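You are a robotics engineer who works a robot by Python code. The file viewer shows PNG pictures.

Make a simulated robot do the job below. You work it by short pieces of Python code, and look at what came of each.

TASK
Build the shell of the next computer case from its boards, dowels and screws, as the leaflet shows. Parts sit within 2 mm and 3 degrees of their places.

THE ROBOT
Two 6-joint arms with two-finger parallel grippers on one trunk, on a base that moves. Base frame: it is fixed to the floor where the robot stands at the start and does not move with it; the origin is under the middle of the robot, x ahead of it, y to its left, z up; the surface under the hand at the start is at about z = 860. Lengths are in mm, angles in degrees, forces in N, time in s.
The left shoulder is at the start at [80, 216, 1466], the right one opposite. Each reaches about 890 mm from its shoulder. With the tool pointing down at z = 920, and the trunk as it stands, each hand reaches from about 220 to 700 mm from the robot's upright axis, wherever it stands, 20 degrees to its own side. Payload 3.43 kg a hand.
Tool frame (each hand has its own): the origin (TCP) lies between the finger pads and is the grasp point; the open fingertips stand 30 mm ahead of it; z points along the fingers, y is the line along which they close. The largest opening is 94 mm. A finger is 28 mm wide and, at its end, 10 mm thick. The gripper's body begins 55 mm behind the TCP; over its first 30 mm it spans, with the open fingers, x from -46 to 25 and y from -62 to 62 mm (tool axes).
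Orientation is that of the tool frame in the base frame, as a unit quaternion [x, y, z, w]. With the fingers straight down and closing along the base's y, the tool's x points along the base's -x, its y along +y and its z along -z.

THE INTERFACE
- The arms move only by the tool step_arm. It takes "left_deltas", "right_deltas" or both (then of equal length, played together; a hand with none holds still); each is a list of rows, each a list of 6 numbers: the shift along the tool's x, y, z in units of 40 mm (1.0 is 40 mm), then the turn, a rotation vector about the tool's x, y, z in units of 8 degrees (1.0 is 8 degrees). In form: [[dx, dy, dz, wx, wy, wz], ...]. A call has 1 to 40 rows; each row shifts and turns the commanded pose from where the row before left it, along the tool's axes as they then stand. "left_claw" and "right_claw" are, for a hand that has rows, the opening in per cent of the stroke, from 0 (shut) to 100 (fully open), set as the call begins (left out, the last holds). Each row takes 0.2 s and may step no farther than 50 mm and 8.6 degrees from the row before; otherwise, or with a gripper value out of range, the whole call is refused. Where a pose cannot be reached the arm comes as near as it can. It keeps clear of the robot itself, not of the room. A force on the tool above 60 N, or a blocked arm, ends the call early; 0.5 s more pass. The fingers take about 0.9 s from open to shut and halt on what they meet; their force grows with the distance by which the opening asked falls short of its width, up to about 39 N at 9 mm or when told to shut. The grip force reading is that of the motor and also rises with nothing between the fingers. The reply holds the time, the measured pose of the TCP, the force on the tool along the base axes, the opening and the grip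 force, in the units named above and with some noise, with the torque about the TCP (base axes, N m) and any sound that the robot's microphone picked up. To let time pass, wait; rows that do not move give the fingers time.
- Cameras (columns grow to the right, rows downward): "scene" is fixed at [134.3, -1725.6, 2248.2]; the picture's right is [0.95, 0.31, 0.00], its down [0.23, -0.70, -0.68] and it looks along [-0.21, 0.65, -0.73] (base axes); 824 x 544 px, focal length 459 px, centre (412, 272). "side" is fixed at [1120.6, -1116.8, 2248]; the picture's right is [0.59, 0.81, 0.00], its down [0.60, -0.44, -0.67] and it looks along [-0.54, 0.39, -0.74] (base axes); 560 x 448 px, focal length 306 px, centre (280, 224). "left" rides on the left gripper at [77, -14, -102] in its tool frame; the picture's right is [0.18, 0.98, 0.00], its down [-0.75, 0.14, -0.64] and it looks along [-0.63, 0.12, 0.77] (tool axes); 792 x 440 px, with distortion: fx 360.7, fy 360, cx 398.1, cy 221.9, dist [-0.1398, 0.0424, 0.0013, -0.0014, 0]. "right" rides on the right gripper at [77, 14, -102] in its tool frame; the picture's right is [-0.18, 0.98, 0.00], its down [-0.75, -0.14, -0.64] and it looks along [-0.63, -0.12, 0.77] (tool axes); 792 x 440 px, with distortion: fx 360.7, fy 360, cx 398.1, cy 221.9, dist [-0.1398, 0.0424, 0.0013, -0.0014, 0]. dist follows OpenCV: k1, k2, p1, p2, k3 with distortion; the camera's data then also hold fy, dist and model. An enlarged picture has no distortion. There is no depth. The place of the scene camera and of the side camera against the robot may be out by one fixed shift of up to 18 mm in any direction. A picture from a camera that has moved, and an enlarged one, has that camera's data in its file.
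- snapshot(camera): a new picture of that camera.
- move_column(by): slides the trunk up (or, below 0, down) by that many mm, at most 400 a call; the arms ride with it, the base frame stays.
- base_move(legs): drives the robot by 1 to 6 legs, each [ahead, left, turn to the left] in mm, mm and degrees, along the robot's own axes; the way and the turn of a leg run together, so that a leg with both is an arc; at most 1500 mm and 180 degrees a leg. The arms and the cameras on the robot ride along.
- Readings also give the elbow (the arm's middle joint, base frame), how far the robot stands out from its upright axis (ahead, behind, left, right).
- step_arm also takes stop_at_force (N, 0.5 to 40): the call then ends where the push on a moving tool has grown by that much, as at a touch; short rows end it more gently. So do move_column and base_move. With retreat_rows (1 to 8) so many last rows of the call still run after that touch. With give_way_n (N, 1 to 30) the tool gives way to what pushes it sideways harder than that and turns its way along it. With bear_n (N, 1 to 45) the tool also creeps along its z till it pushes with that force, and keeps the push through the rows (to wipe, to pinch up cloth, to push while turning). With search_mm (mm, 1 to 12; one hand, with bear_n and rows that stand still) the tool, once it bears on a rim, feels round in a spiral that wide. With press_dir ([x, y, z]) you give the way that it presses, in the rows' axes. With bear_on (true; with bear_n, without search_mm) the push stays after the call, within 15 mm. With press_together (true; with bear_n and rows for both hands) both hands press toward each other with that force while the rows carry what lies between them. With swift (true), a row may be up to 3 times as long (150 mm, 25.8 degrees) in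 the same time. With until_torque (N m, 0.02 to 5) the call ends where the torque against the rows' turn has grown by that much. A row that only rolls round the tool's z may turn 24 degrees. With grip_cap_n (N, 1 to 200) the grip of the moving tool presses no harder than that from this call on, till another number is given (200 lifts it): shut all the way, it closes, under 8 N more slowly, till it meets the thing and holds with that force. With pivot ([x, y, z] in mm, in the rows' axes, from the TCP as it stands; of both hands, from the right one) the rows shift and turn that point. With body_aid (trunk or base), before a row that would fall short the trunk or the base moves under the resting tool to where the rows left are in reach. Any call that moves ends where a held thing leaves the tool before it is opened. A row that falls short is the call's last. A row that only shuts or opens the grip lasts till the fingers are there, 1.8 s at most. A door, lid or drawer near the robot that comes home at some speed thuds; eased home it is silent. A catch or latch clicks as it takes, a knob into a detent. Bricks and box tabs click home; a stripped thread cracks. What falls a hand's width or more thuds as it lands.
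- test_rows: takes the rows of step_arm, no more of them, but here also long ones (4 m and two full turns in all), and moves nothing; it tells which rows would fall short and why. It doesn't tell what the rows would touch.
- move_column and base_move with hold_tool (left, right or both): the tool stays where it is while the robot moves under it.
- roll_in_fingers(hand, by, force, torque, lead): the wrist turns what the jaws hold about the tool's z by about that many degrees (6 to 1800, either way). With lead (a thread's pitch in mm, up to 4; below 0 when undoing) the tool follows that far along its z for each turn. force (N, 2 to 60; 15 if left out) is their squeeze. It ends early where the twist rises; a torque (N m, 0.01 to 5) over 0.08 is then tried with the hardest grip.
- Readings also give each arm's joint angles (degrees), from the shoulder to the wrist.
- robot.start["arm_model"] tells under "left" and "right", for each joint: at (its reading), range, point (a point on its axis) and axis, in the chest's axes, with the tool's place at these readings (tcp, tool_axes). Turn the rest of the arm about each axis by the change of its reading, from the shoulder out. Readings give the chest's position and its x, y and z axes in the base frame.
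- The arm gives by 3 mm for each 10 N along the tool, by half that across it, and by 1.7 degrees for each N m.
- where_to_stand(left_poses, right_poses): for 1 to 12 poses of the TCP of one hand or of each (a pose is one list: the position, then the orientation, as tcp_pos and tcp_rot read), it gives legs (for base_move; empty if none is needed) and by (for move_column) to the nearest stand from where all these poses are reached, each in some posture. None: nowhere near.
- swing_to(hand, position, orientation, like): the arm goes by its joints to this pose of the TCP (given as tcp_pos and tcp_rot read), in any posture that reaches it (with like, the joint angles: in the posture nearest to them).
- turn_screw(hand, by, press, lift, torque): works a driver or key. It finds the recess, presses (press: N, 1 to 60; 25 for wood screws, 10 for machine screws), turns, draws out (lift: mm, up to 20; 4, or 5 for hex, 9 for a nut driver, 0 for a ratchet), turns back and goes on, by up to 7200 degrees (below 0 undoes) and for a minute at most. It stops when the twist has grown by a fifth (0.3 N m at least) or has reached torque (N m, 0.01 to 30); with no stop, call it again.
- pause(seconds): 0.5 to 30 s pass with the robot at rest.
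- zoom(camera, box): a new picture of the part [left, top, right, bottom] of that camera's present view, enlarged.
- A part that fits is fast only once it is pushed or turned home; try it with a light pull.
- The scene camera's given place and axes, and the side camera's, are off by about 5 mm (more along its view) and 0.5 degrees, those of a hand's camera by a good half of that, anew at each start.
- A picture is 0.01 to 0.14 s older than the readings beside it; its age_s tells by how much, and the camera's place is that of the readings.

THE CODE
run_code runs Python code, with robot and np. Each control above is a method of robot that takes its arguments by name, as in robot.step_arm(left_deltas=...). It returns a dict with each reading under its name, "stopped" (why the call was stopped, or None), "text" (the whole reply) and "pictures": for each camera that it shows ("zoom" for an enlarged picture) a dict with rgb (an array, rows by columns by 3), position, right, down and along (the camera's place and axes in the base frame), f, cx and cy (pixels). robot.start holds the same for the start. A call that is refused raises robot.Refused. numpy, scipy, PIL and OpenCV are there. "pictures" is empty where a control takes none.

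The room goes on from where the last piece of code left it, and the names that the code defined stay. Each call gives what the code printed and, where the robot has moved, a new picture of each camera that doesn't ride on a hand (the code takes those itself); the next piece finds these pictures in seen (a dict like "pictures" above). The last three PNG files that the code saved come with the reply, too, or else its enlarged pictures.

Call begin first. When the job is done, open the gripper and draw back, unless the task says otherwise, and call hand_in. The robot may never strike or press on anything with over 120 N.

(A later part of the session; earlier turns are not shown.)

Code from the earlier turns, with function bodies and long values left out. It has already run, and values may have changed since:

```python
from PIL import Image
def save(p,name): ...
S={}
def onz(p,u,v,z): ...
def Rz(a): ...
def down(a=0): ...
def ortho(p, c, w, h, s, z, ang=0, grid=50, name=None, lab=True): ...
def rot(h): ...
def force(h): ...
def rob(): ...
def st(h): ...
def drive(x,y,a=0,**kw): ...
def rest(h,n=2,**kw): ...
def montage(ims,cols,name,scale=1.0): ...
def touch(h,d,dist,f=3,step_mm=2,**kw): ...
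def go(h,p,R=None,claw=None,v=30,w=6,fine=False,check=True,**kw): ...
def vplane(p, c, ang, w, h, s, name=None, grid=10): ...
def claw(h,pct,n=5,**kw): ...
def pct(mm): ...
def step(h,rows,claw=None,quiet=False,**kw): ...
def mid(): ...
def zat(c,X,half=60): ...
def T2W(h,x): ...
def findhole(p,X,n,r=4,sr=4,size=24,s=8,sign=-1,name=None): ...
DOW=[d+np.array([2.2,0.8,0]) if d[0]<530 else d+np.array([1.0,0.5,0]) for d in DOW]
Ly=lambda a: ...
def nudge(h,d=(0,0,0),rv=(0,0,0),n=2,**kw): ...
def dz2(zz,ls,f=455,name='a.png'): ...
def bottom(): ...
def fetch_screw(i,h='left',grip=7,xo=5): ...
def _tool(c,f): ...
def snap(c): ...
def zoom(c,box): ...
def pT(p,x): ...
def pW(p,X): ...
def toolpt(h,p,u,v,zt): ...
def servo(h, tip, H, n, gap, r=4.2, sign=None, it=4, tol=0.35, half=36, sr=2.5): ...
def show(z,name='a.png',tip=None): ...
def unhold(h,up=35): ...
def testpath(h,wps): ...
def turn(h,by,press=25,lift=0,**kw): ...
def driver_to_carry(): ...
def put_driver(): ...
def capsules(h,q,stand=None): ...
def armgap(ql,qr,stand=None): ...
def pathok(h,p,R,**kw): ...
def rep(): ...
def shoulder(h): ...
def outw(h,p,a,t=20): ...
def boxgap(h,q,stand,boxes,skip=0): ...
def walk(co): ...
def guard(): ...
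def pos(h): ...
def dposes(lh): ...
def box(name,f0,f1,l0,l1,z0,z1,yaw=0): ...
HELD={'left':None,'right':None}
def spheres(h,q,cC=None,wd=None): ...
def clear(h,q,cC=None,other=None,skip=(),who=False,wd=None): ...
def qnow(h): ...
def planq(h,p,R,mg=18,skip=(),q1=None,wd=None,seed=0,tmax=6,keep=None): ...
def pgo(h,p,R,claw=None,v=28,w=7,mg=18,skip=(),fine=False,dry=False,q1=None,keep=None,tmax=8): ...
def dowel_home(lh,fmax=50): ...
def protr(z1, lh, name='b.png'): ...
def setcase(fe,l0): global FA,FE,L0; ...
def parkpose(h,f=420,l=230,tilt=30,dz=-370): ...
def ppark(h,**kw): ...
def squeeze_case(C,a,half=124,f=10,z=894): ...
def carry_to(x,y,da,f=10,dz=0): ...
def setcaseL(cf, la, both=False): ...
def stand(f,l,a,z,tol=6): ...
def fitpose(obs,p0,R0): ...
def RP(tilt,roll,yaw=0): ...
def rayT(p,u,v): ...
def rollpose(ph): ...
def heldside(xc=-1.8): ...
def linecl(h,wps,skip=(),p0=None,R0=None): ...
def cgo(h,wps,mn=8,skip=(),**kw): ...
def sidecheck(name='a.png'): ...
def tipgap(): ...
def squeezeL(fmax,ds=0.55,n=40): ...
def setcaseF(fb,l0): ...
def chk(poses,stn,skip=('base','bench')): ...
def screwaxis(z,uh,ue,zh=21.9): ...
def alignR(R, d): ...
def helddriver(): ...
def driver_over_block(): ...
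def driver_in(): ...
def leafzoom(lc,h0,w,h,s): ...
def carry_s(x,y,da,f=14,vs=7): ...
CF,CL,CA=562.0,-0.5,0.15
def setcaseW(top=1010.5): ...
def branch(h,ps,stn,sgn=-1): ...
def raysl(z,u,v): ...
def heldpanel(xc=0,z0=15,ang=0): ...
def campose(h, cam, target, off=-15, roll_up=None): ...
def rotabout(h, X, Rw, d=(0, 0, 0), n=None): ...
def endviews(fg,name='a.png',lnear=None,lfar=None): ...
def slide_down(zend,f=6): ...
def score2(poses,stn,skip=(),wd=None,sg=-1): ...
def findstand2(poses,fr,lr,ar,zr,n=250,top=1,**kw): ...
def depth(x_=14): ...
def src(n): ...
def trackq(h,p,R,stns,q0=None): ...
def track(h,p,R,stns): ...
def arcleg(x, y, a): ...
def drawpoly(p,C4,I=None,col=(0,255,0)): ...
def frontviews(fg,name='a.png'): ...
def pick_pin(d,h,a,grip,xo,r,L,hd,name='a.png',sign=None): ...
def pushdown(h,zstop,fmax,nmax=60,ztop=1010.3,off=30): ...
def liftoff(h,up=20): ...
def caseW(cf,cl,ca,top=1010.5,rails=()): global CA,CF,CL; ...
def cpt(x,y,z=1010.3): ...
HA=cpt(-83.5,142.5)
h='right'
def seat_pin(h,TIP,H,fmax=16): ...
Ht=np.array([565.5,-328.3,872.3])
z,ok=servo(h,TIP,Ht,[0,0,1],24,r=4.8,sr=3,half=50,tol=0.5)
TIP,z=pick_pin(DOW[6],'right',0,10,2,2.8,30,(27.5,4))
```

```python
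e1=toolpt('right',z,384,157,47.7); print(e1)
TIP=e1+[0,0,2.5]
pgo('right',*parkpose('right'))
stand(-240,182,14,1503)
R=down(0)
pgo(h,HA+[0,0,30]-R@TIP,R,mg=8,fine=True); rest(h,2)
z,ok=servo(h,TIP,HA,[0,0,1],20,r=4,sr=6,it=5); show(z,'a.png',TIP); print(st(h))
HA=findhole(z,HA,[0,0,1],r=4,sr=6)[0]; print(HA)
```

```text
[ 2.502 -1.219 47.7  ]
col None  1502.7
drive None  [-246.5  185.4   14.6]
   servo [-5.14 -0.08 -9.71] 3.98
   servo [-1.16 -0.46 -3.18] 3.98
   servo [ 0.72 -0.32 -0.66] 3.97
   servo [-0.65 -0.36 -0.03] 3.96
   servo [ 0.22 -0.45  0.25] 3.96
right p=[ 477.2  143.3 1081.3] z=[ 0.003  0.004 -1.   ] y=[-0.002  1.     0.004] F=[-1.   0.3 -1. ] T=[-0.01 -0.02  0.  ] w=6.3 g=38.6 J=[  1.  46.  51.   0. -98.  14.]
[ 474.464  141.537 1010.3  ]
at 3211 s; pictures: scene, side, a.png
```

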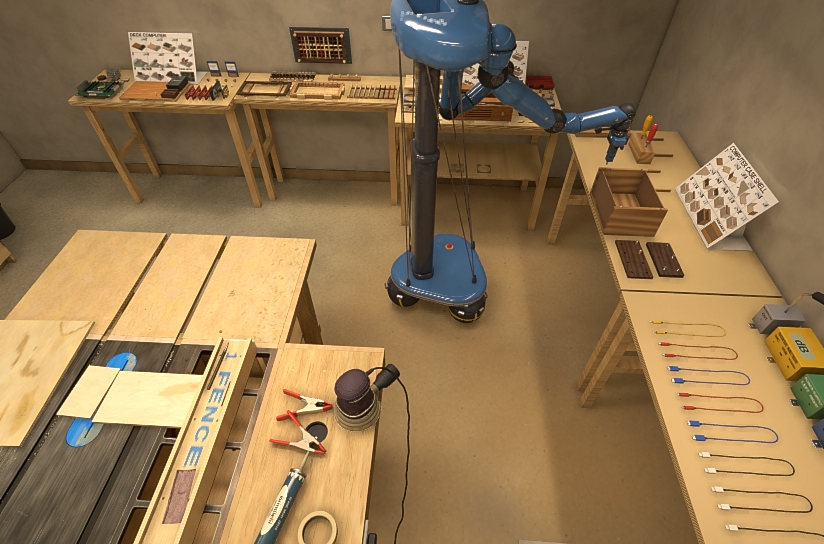

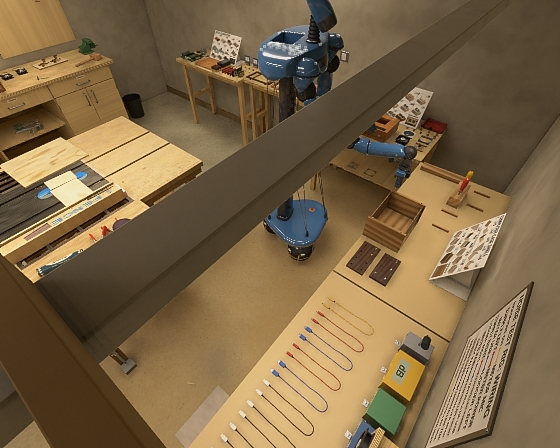

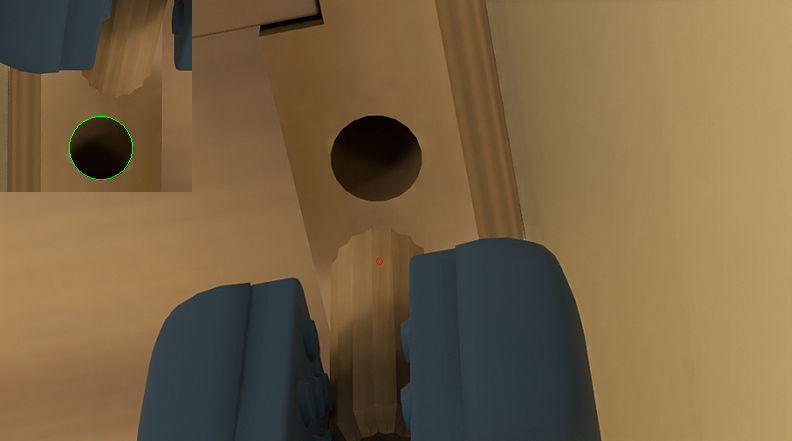

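```python
r=touch(h,[0,0,-1],26,f=4,step_mm=1.2); rest(h,1); dep=HA[2]-T2W(h,TIP)[2]; print(st(h),'depth',round(dep,1))
z=zat(h,HA,45); show(z,'a.png',TIP)
if dep>1.8:
    r=step(h,[[0]*6]*4,bear_n=17); print(st(h),'depth',round(HA[2]-T2W(h,TIP)[2],1))
    z=zat(h,HA,45); show(z,'b.png',TIP)
```

```text
>> stopped in row 22 (right hand): touch
right p=[ 478.2  141.7 1055.8] z=[ 0.004  0.003 -1.   ] y=[-0.002  1.     0.003] F=[2.1 0.9 0.6] T=[-0.02 -0.   -0.01] w=6.3 g=39.0 J=[  1.  46.  47.   0. -93.  14.] depth 4.7
right p=[ 478.2  142.  1052.6] z=[ 0.006  0.003 -1.   ] y=[-0.     1.     0.003] F=[ 0.1 -1.8 13.4] T=[-0.02  0.07  0.02] w=6.3 g=39.2 J=[  1.  47.  45.   0. -92.  14.] depth 7.9
at 3217 s; pictures: scene, side, a.png, b.png
```

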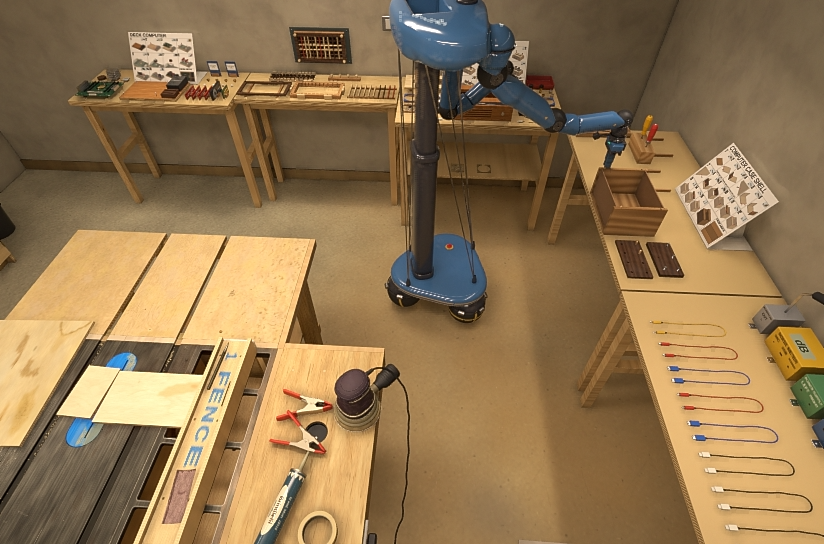

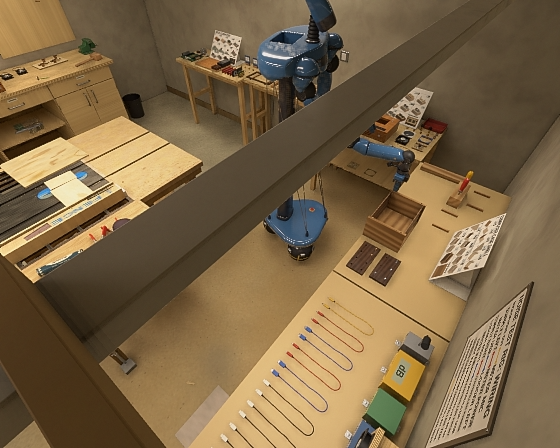

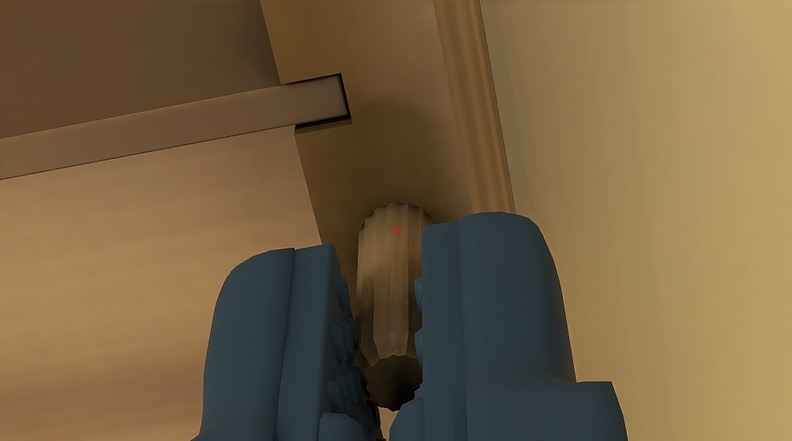

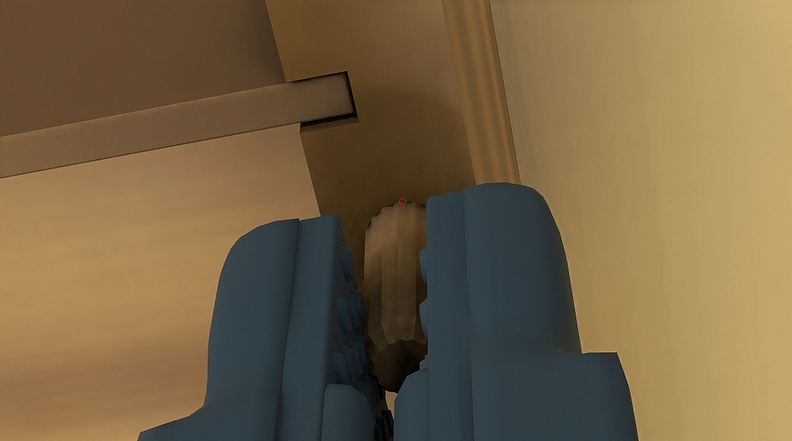

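```python
def release_and_top(h,H,proud):
    F=force(h); nudge(h,[0,0,0.3*max(0,F[2]-2)],n=1)
    claw(h,pct(14),3); claw(h,pct(30),3); HELD[h]=None
    R=down(round(np.degrees(np.arctan2(-rot(h)[1,0],-rot(h)[0,0]))/5)*5)
    go(h,np.r_[pos(h)[:2],H[2]+proud+30+14],R,v=6); rest(h,2)
    z=zat(h,H+[0,0,10],45); X,rr,I=findhole(z,H+[0,0,proud],[0,0,1],r=2.8,sr=2.5,sign=None); z['I']=I; show(z,'a.png'); print('top',X.round(1),round(rr,2))
    return R
R=release_and_top(h,HA,22)
```

```text
top [ 476.9  141.5 1032.3] 2.85
at 3223 s; pictures: scene, side, a.png
```

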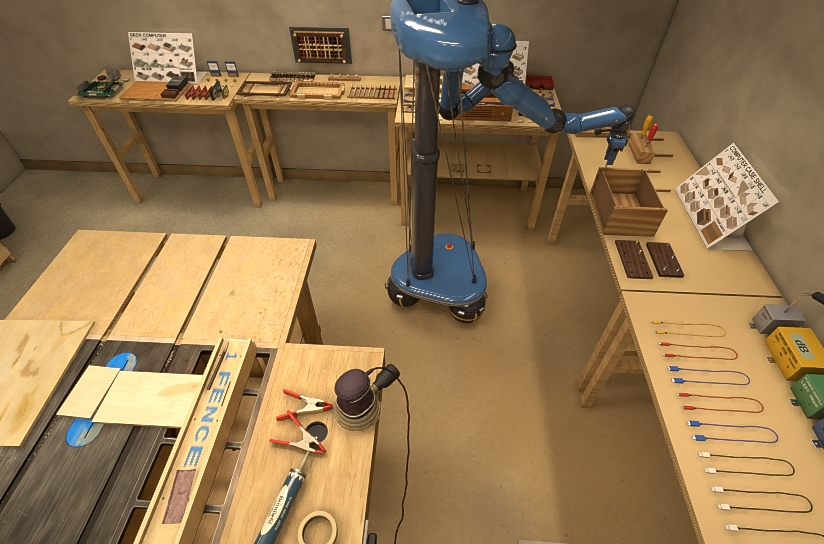

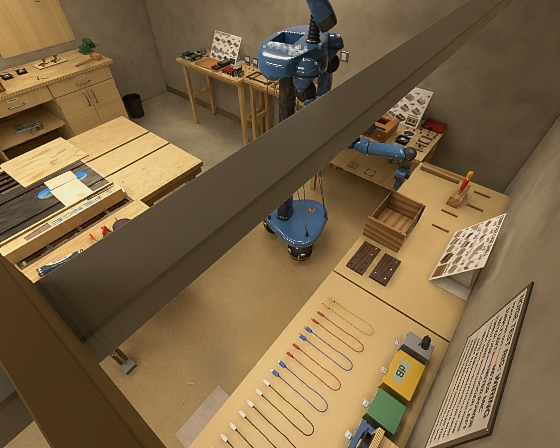

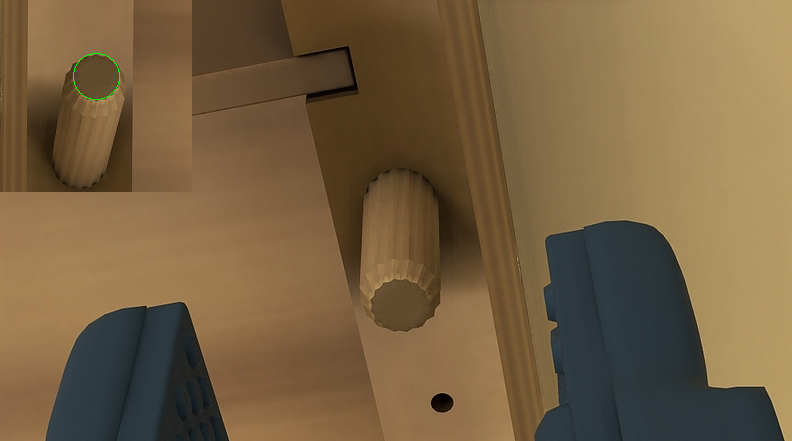

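```python
def pushdown(h,zstop,fmax,nmax=60,ztop=1010.3,off=30,k=0.0):
    out=[]; 
    for i in range(nmax):
        f=force(h)[2]; ds=1.2 if (f<28 and pos(h)[2]-zstop>3) else 0.5
        F=force(h); lat=np.array([F[0],F[1],0.]); lat=0.06*lat if np.linalg.norm(lat)>5 else 0*lat
        r=step(h,[[float(x) for x in list(rot(h).T@(np.array([0,0,-ds])+lat)/40)+[0,0,0]]]+[[0]*6]*1)
        out.append(f"{pos(h)[2]-off-ztop:.1f}:{force(h)[2]:.0f}")
        if r['stopped'] or force(h)[2]>fmax or pos(h)[2]<=zstop: break
    print(' '.join(out)); print(st(h)); return r
def push_home(h,H,R,proud):
    claw(h,0,5)
    go(h,H-R[:,0]*1.0+[0,0,30+proud+6],R,v=4,fine=0.6); rest(h,1)
    r=touch(h,[0,0,-1],12,f=4,step_mm=0.8); rest(h,2); print(st(h))
    r=pushdown(h,1047.0,50,nmax=75)
    if not r['stopped']: liftoff(h)
    print(st(h))
HA=np.array([476.0,141.5,1010.3])
push_home(h,HA,R,23)
```

```text
>> stopped in row 12 (right hand): touch
right p=[ 476.1  139.5 1062.8] z=[-0.003  0.006 -1.   ] y=[-0.     1.     0.006] F=[-0.2  0.8  0.5] T=[-0.   -0.01 -0.04] w=0.0 g=29.0 J=[  1.  46.  48.   0. -95.  13.]
  >> stops so far: 5, the hardest at 97 N | stopped in row 2 (right hand): the force on the tool passed its limit at 74 N (the readings are from after the stop); the commanded pose is now the measured one
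22.5:3 21.6:4 22.1:6 20.4:7 20.3:10 20.2:13 20.7:13 20.5:13 20.2:15 20.3:18 19.4:18 18.7:20 18.2:22 18.0:23 16.9:24 16.7:24 16.4:26 16.4:27 16.0:25 15.6:29 16.6:27 12.8:30 14.6:30 14.4:30 14.3:31 14.2:31 13.9:33 13.5:33 12.1:32 12.6:33 11.7:31 10.9:32 12.4:33 12.4:36 11.4:35 10.7:36 10.3:37 10.3:37 10.3:41 10.6:40 9.1:38 9.0:44 8.7:38 7.9:37 8.3:39 7.9:39 7.9:39 7.3:12
right p=[ 484.   140.6 1047.6] z=[ 0.001  0.01  -1.   ] y=[0.004 1.    0.01 ] F=[-0.3 -3.  12.4] T=[-0.27  0.12  0.04] w=0.8 g=0.0 J=[  1.  48.  43.   0. -90.  13.]
right p=[ 484.   140.6 1047.6] z=[ 0.001  0.01  -1.   ] y=[0.004 1.    0.01 ] F=[-0.3 -3.  12.4] T=[-0.27  0.12  0.04] w=0.8 g=0.0 J=[  1.  48.  43.   0. -90.  13.]
at 3260 s; hardest force stop 74 N; pictures: scene, side
```

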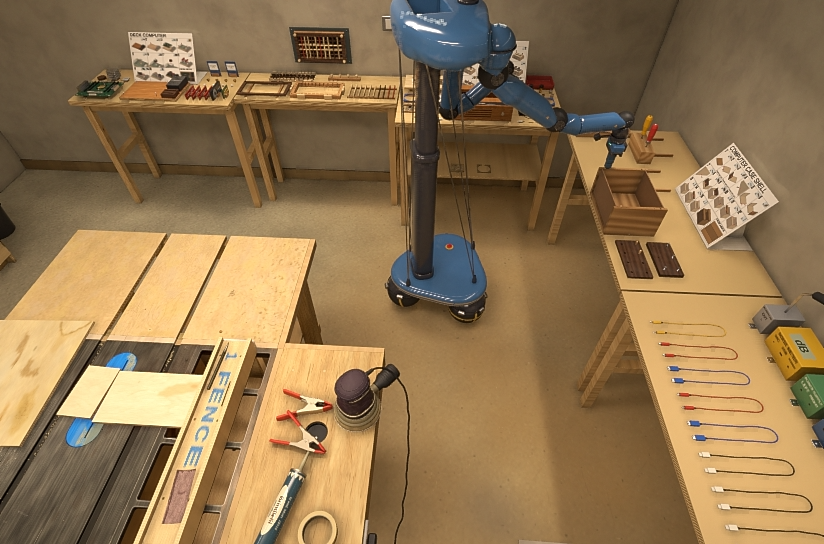

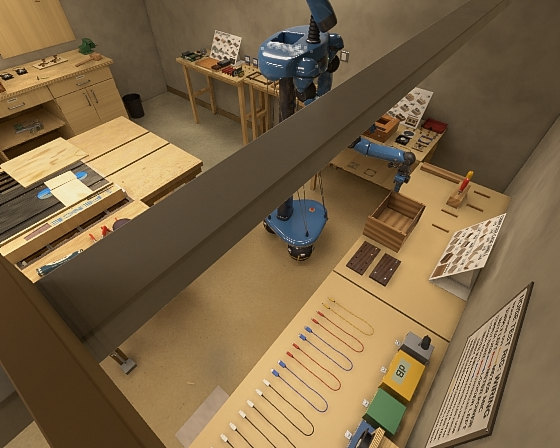

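```python
z=zat(h,HA,50); save(z,'b.png')
nudge(h,[0,0,6],n=2); print(st(h)); nudge(h,[0,0,20],n=1)
go(h,HA+[8,0,80],down(0),claw=pct(50),v=10); rest(h,2)
z=zat(h,HA+[10,0,0],55); ortho(z,HA+[5,0,0],50,80,10,1010.3,name='c.png',grid=5); save(z,'a.png')
```

```text
right p=[ 481.7  140.3 1051.6] z=[ 0.007  0.009 -1.   ] y=[0.002 1.    0.009] F=[-0.7 -0.   0.6] T=[-0.05  0.    0.01] w=0.0 g=0.1 J=[  1.  47.  44.   0. -91.  13.]
at 3263 s; pictures: scene, side, b.png, c.png, a.png
```

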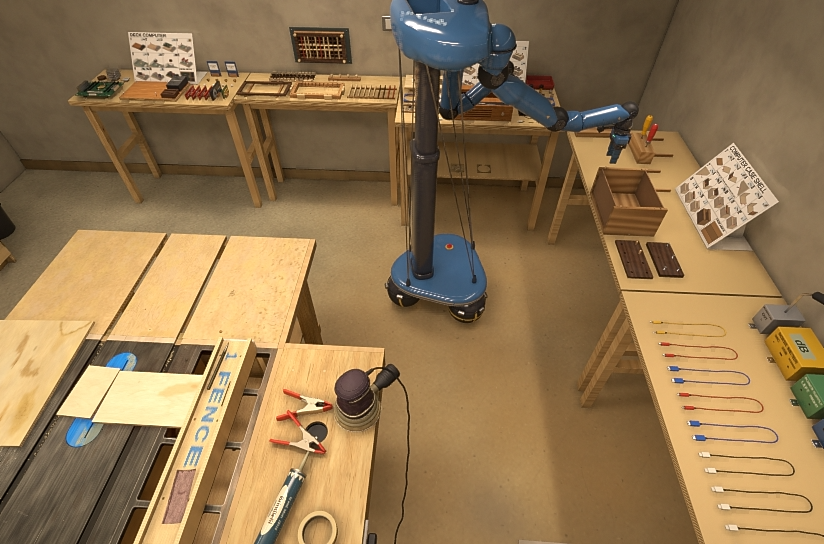

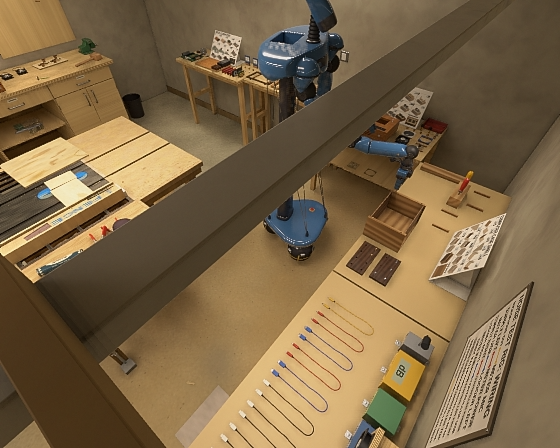

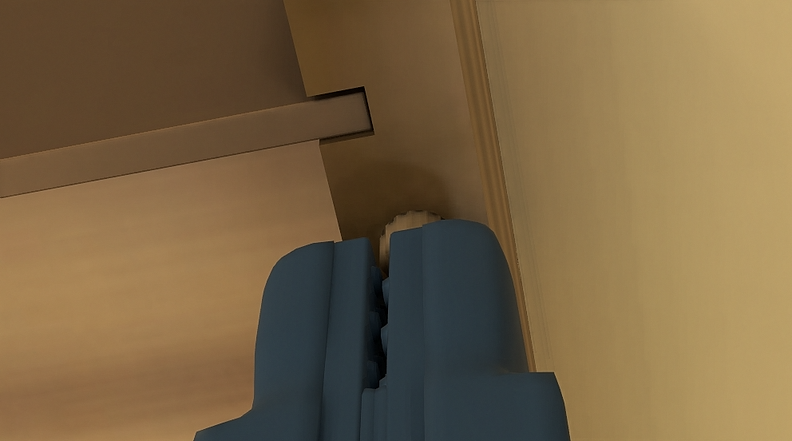

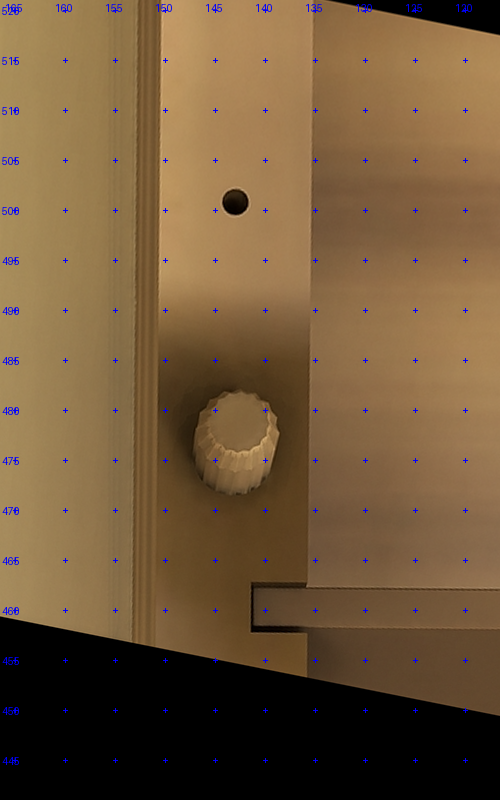

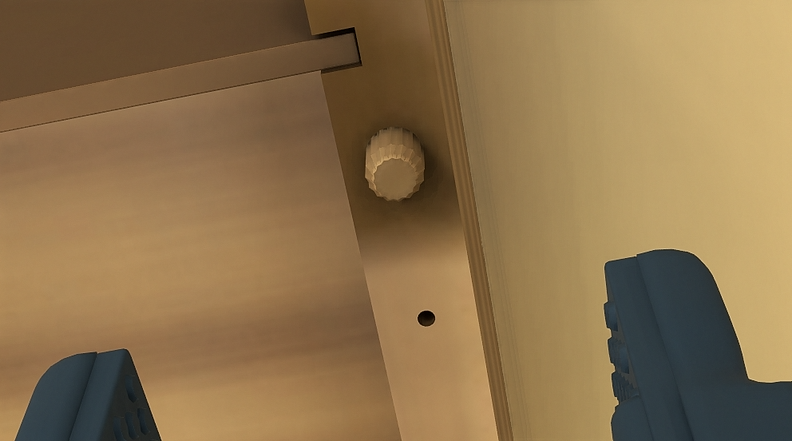

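```python
c_=np.array([475.8,143.1,0])+Rz(-0.3)@np.array([83.5,-142.5,0]); caseW(c_[0],c_[1],-0.3,top=1019); print(CF,CL)
ppark('right',claw=pct(36))
RC=np.array([626,694.5,890.3])
poses=[('left',RC+[0,0,18],down(1)),('left',RC+[0,0,3],down(1)),('left',RC+[0,0,110],down(1))]
s_=findstand2(poses,(0,200),(250,410),(-10,35),(1380,1503),n=120,skip=('rails','bench'),wd=90); SR=s_.copy()
stand(*s_); print(rob(),S['chest position'])
pgo('left',RC+[0,0,110],down(1),claw=100); rest('left',2)
p=snap('left'); save(p,'a.png'); ortho(p,RC,120,340,3,890.3,name='b.png',grid=10)
```

```text
558.5527305566828 0.1647503748181407
18.4 [  77.  279.    6. 1503.]
      ([15, 33, 44, 0, -77, -20], 30, 'ltable')
      ([15, 35, 38, 0, -73, -20], 30, 'ltable')
      ([15, 29, 67, 0, -97, -20], 30, 'ltable')
drive None  [ 83.4 280.9   5.6]
[ 83.4  280.94   5.6 ] [6.6, 292.0, 1502.3]
at 3274 s; pictures: scene, side, a.png, b.png
```

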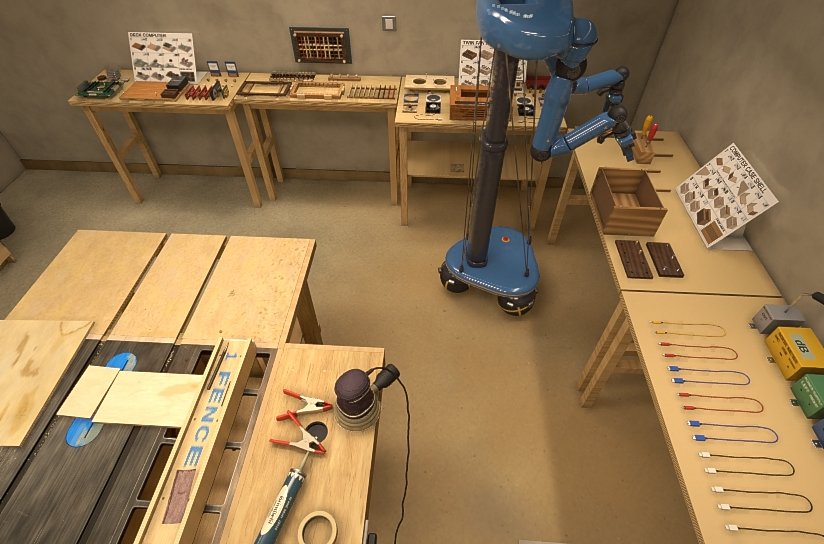

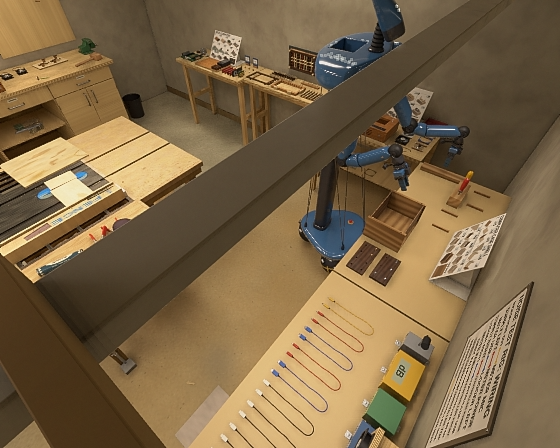

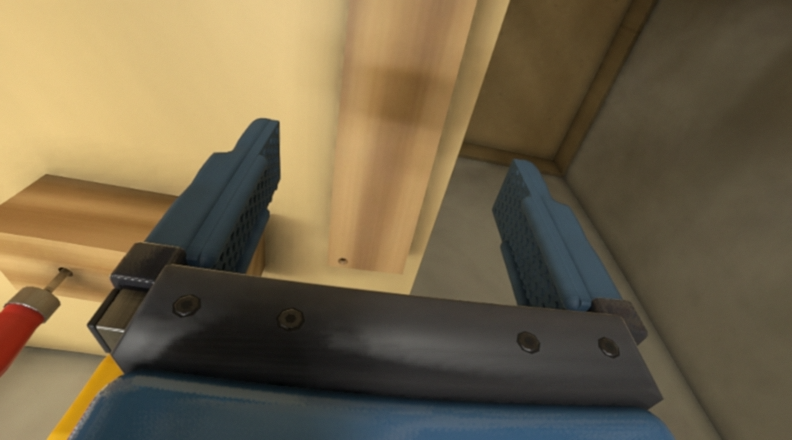

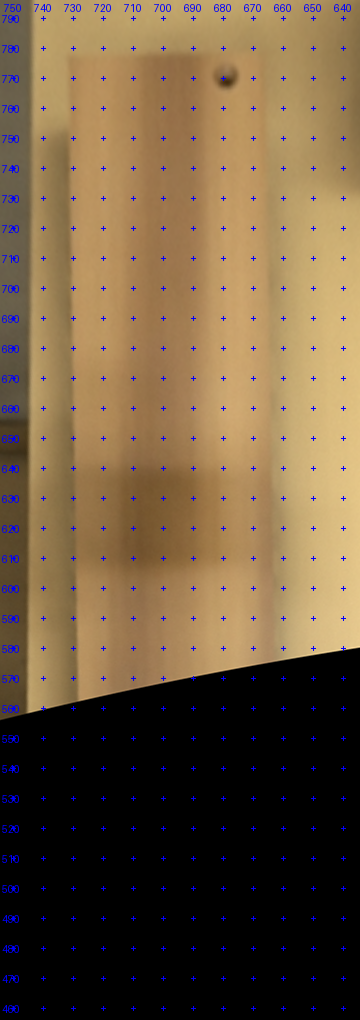

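```python
h='left'
go(h,[627,696,935],down(0.9),v=15,fine=True); rest(h,1)
p=snap(h); ortho(p,[680,696,890],110,240,4,890.3,name='b.png',grid=10)
go(h,[627,696,908.8],down(0.9),v=6,fine=0.6)
claw(h,pct(74),3); claw(h,pct(68),2); print(st(h)); claw(h,0,5); print(st(h))
go(h,pos(h)+[0,0,12],v=3,stop_at_force=8); rest(h,3); print(st(h)); save(snap(h),'a.png')
```

```text
left p=[627.7 696.9 909.2] z=[-0.004  0.    -1.   ] y=[-0.02   1.     0.001] F=[-0.5  0.1  0.5] T=[-0.01 -0.01  0.06] w=67.4 g=0.0 J=[ 17.  31.  48.  -0. -79. -21.]
left p=[627.8 697.  908.9] z=[-0.002  0.002 -1.   ] y=[-0.018  1.     0.002] F=[-0.4 -0.5  0.5] T=[-0.02  0.04 -0.01] w=64.5 g=39.1 J=[ 17.  31.  48.   0. -79. -21.]
left p=[626.2 697.4 920.7] z=[-0.002  0.002 -1.   ] y=[-0.018  1.     0.002] F=[-0.1  0.3 -2.5] T=[-0.02 -0.    0.  ] w=64.5 g=39.1 J=[ 17.  30.  52.   0. -82. -21.]
at 3288 s; pictures: scene, side, b.png, a.png
```

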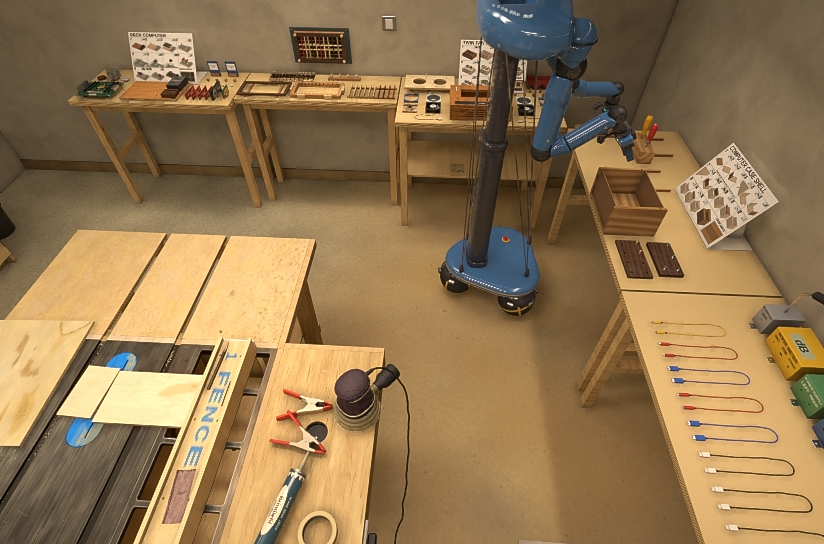

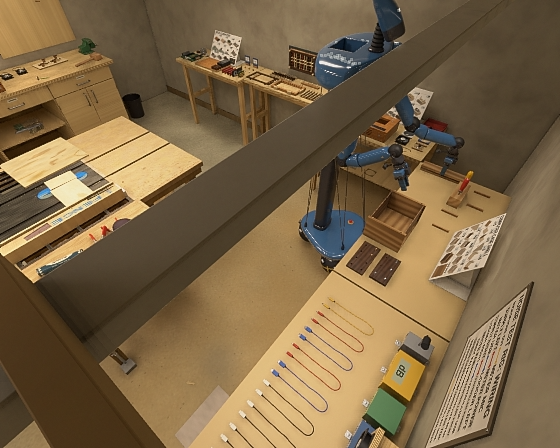

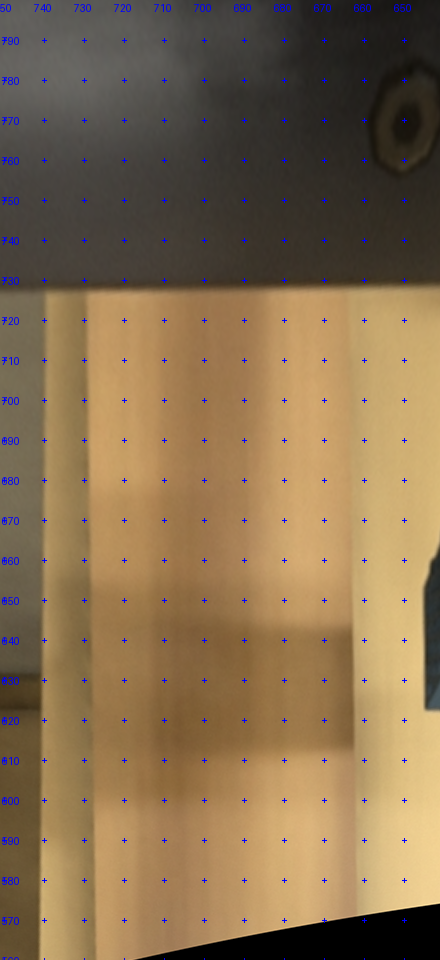

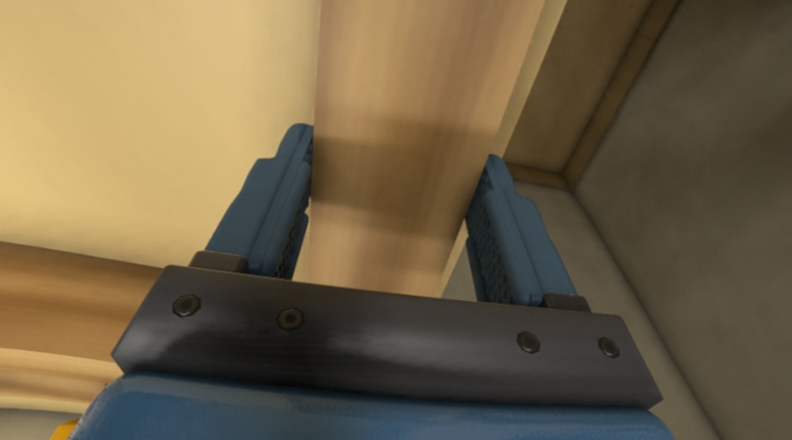

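```python
def heldrail(): return [(x,y,26,9) for x in np.linspace(-143,143,17) for y in (-25,-8,8,25)]
HELD['left']=heldrail(); box('rails',475,777,660,734,860,876)
cgo(h,[([626,697,1000],down(1))],mn=3,skip=('rails',),v=12)
XF=cpt(-77.5,0); print(XF)
poses=[('left',XF+[0,0,33.5+30],down(90)),('left',XF+[0,0,33.5],down(90)),('right',)+campose('right',[190,-20,1060],[XF[0],0,1020],-20),('right',)+campose('right',[XF[0],-340,1050],[XF[0],-140,1020],-14)]
s_=findstand2(poses,(-260,-60),(-250,100),(-20,25),(1440,1503),n=150,skip=('sideA','sideB','pfront','base'),wd=70); SF=s_.copy()
wps=[([640,640,1085],down(10)),([640,560,1085],down(90))]; print(linecl(h,wps))
```

```text
clearance [(28, 'ltable', 18)]
[ 481.054    0.571 1010.3  ]
19.8 [-147. -208.   17. 1503.]
      ([-19, 48, 47, 0, -95, 92], 129, 'pback')
      ([-19, 49, 40, 0, -89, 92], 119, 'trays')
      ([-51, 4, 98, -56, -73, 66], 27, 'body')
      ([15, 25, 68, 56, -91, -87], 123, 'pback')
[(46, 'ltable', 3), (60, 'yellow', 1)]
at 3290 s; pictures: scene, side
```

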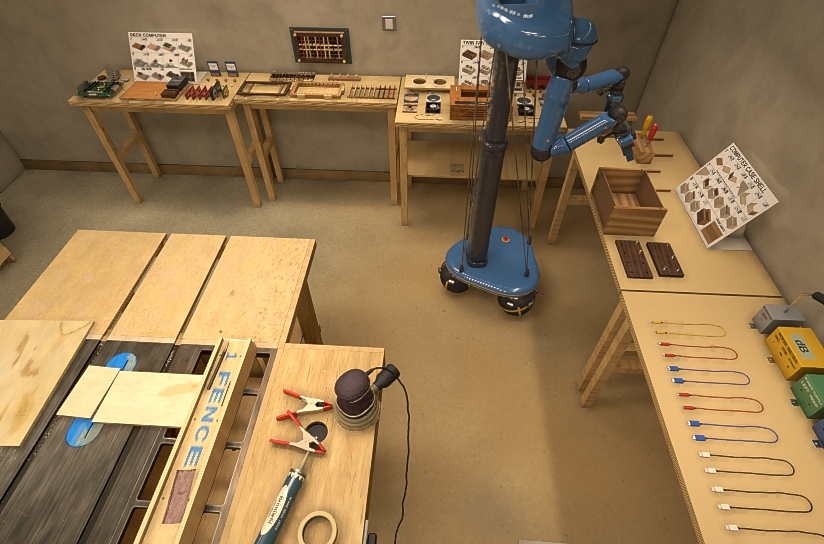

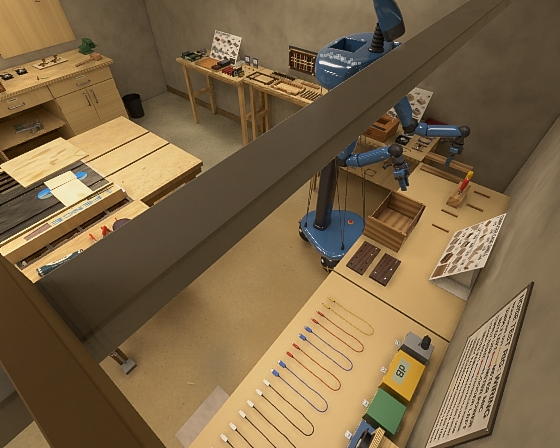

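```python
cgo(h,[([650,660,1075],down(5)),([668,600,1085],down(80))],mn=15,v=14,w=5)
drive(-100,200,10); stand(*SF); print(rob(),S['chest position'],pos(h))
cgo(h,[(XF+[0,0,33.5+32],down(89.7))],mn=8,v=14,w=4,fine=True); rest(h,2); print(st(h))
P,R=campose('right',[190,-20,1045],[XF[0],0,1025],-22)
pgo('right',P,R,claw=pct(12)); rest('right',2)
p=snap('right'); save(p,'b.png'); vplane(p,[CF-110,0,1030],0,340,100,3,'a.png',grid=10)
```

```text
clearance [(45, 'ltable', 6), (56, 'yellow', 5)]
drive None  [-102.4  201.8    9.5]
drive None  [-147.  -209.    16.1]
[-146.971 -208.974   16.1  ] [-83.4, -236.9, 1502.5] [ 369.158  219.551 1084.   ]
  clearance [(22, 'sideA', 5)]
left p=[ 482.     3.1 1075.5] z=[-0.001  0.002 -1.   ] y=[-1.     0.005  0.001] F=[ 0.7 -0.2 -2. ] T=[-0.02  0.01  0.01] w=64.5 g=39.0 J=[-18.  47.  49.   0. -96.  92.]
  right via1 15 rows, tcp box [ 316. -314. 1040.] [ 344.  -26. 1131.]
at 3313 s; pictures: scene, side, b.png, a.png
```

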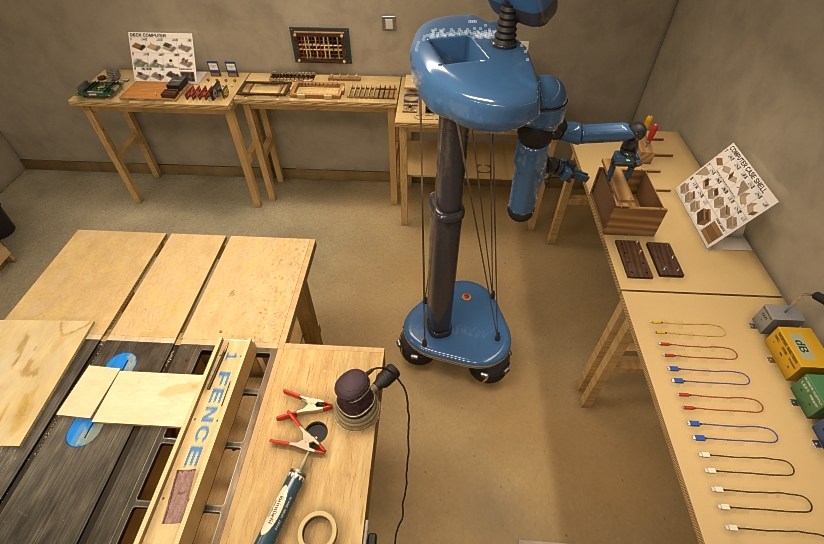

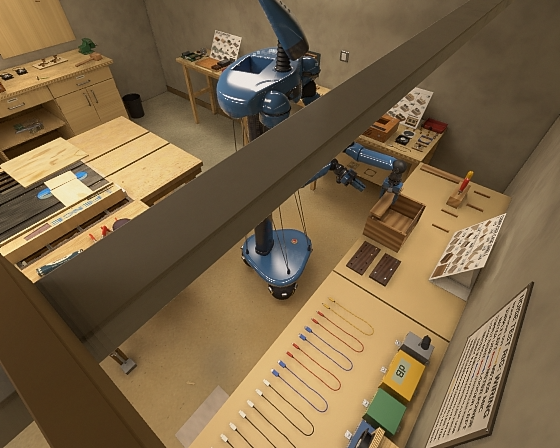

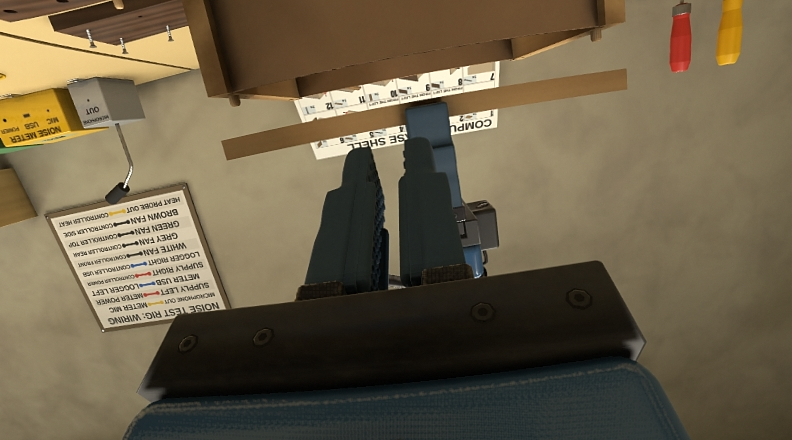

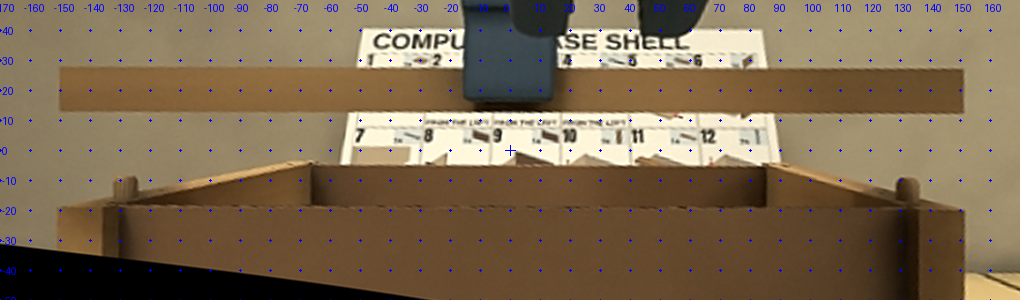

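```python
P,R=campose('right',[200,-20,965],[XF[0],0,1030],-22)
pgo('right',P,R); rest('right',2)
ims=[]
for s in (1,-1):
    z=zat('right',cpt(-83.5,s*142.5,1030),36); ims.append(Image.fromarray(np.asarray(z['rgb']).astype(np.uint8)).rotate(180))
montage(ims,2,'a.png')
```

```text
at 3315 s; pictures: scene, side, a.png
```

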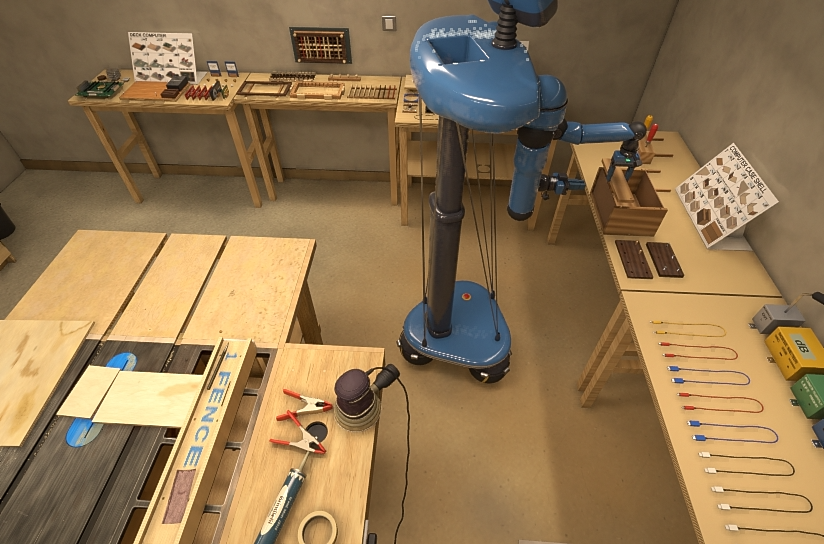

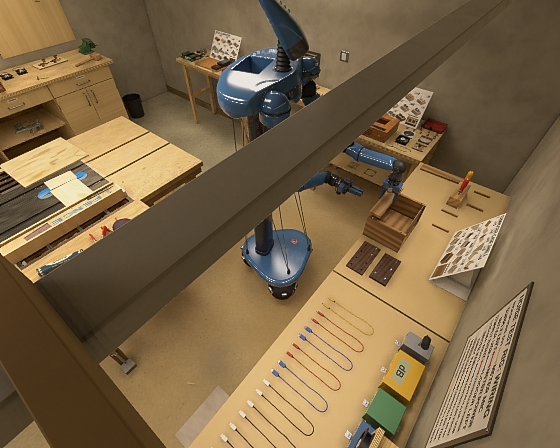

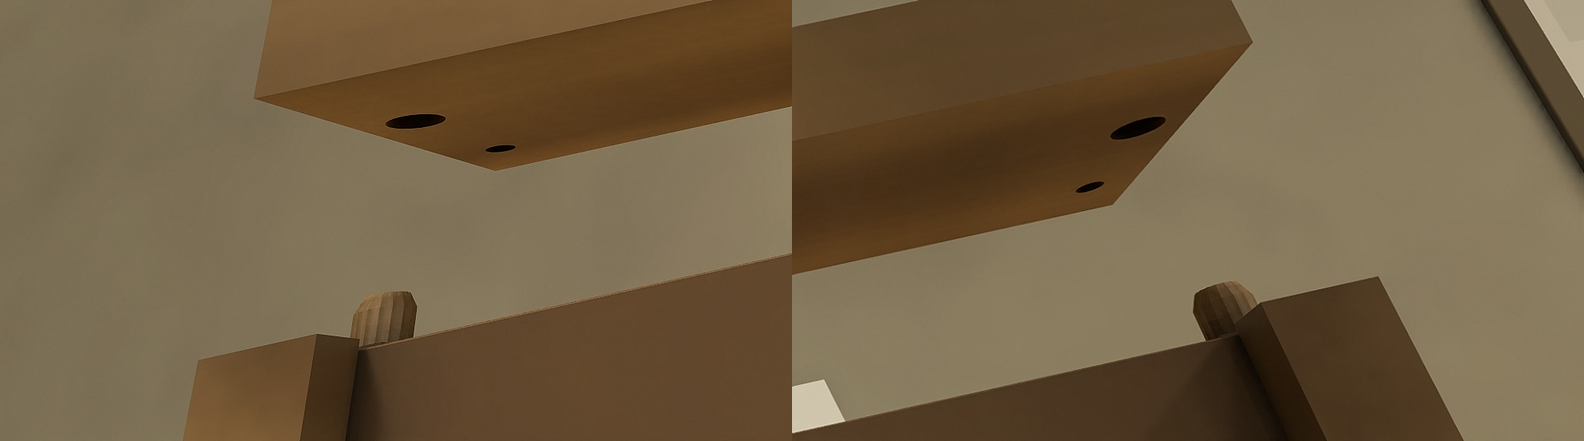

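```python
nudge('left',[0,0,-20],n=3); print(st('left'))
FE=CF-110
pgo('right',*campose('right',[FE-12,-350,1030],[FE+10,-150,1018],-18),claw=pct(70),mg=14); rest('right',2)
def railends(fe,name='a.png'):
    ln=cpt(0,-150)[1]; lf=cpt(0,150)[1]
    zn=zat('right',[fe+15,ln,1018],60); zf=zat('right',[fe,lf,1018],22)
    A=vplane(zn,[fe+15,ln,1018],90,50,36,16,grid=2); B=vplane(zf,[fe,lf,1018],90,30,36,16,grid=2); 
    I=Image.new('RGB',(A.width+B.width,A.height)); I.paste(A,(0,0)); I.paste(B,(A.width,0)); I.save(name)
railends(FE); save(snap('right'),'b.png')
```

```text
left p=[ 482.3    2.7 1054.6] z=[-0.001  0.002 -1.   ] y=[-1.     0.005  0.001] F=[ 0.7  0.1 -2.1] T=[ 0.01 -0.    0.  ] w=64.5 g=39.0 J=[-18.  47.  45.   0. -93.  92.]
  right joint 30 rows, tcp box [ 311. -225.  897.] [ 465.  -25. 1058.]
at 3323 s; pictures: scene, side, a.png, b.png
```

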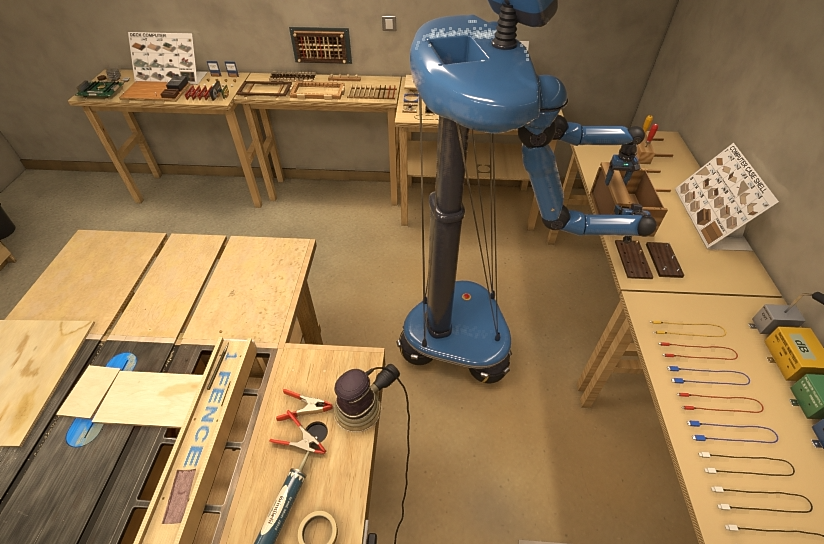

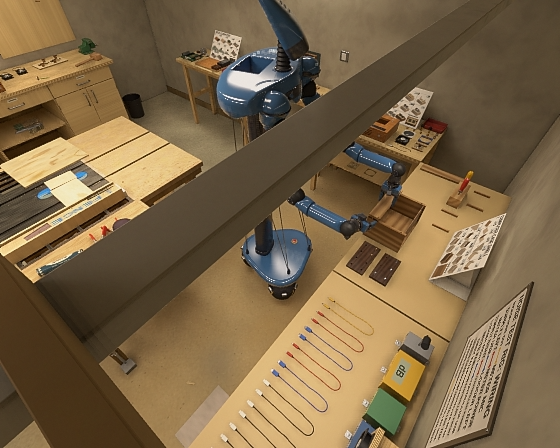

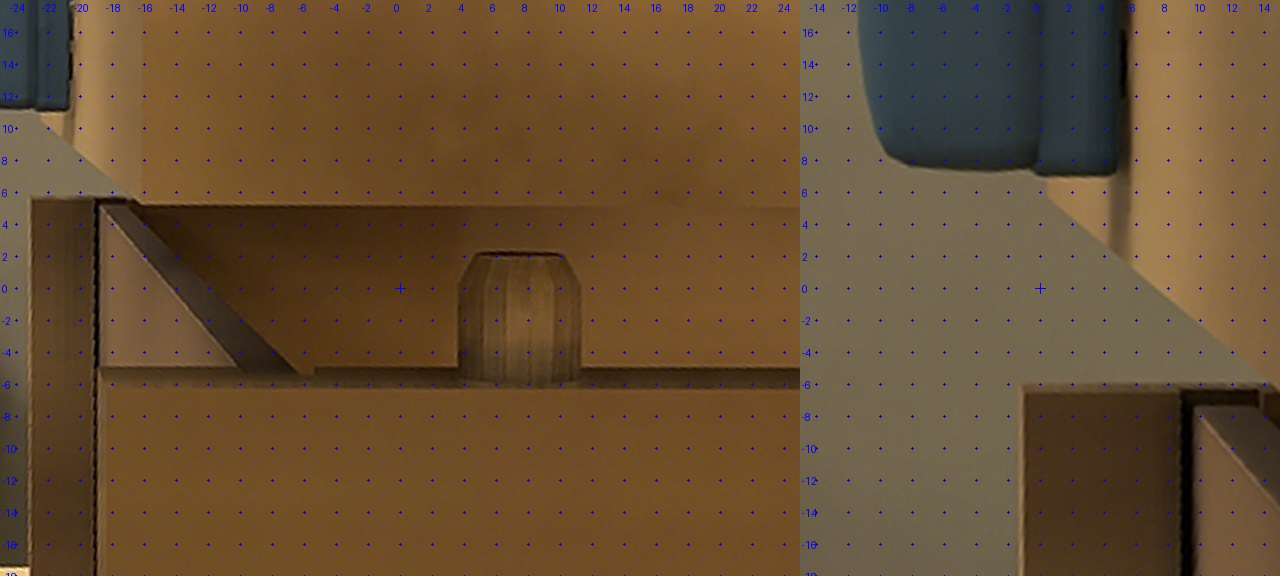

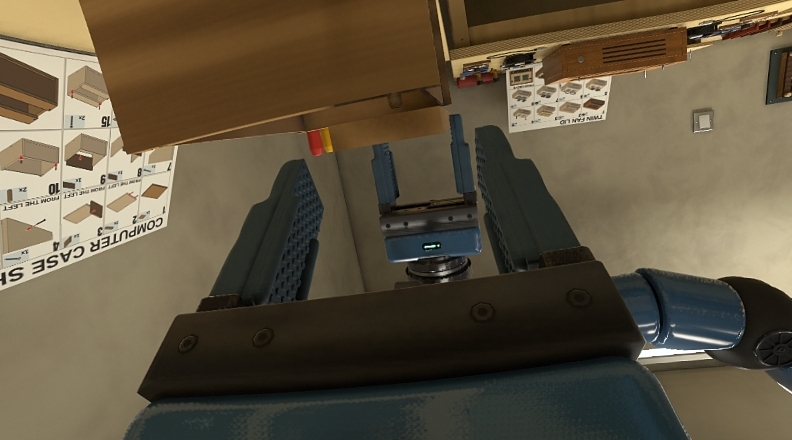

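```python
rotabout('left',pos('left'),Rz(-0.17),[-2.15,0,0]); print(st('left')); railends(FE)
```

```text
left p=[ 480.9    2.6 1055.1] z=[-0.004 -0.005 -1.   ] y=[-1.     0.011  0.004] F=[-0.4 -0.7 -1.7] T=[ 0.    0.   -0.02] w=64.5 g=38.9 J=[-18.  47.  46.   0. -93.  91.]
at 3323 s; pictures: scene, side, a.png
```

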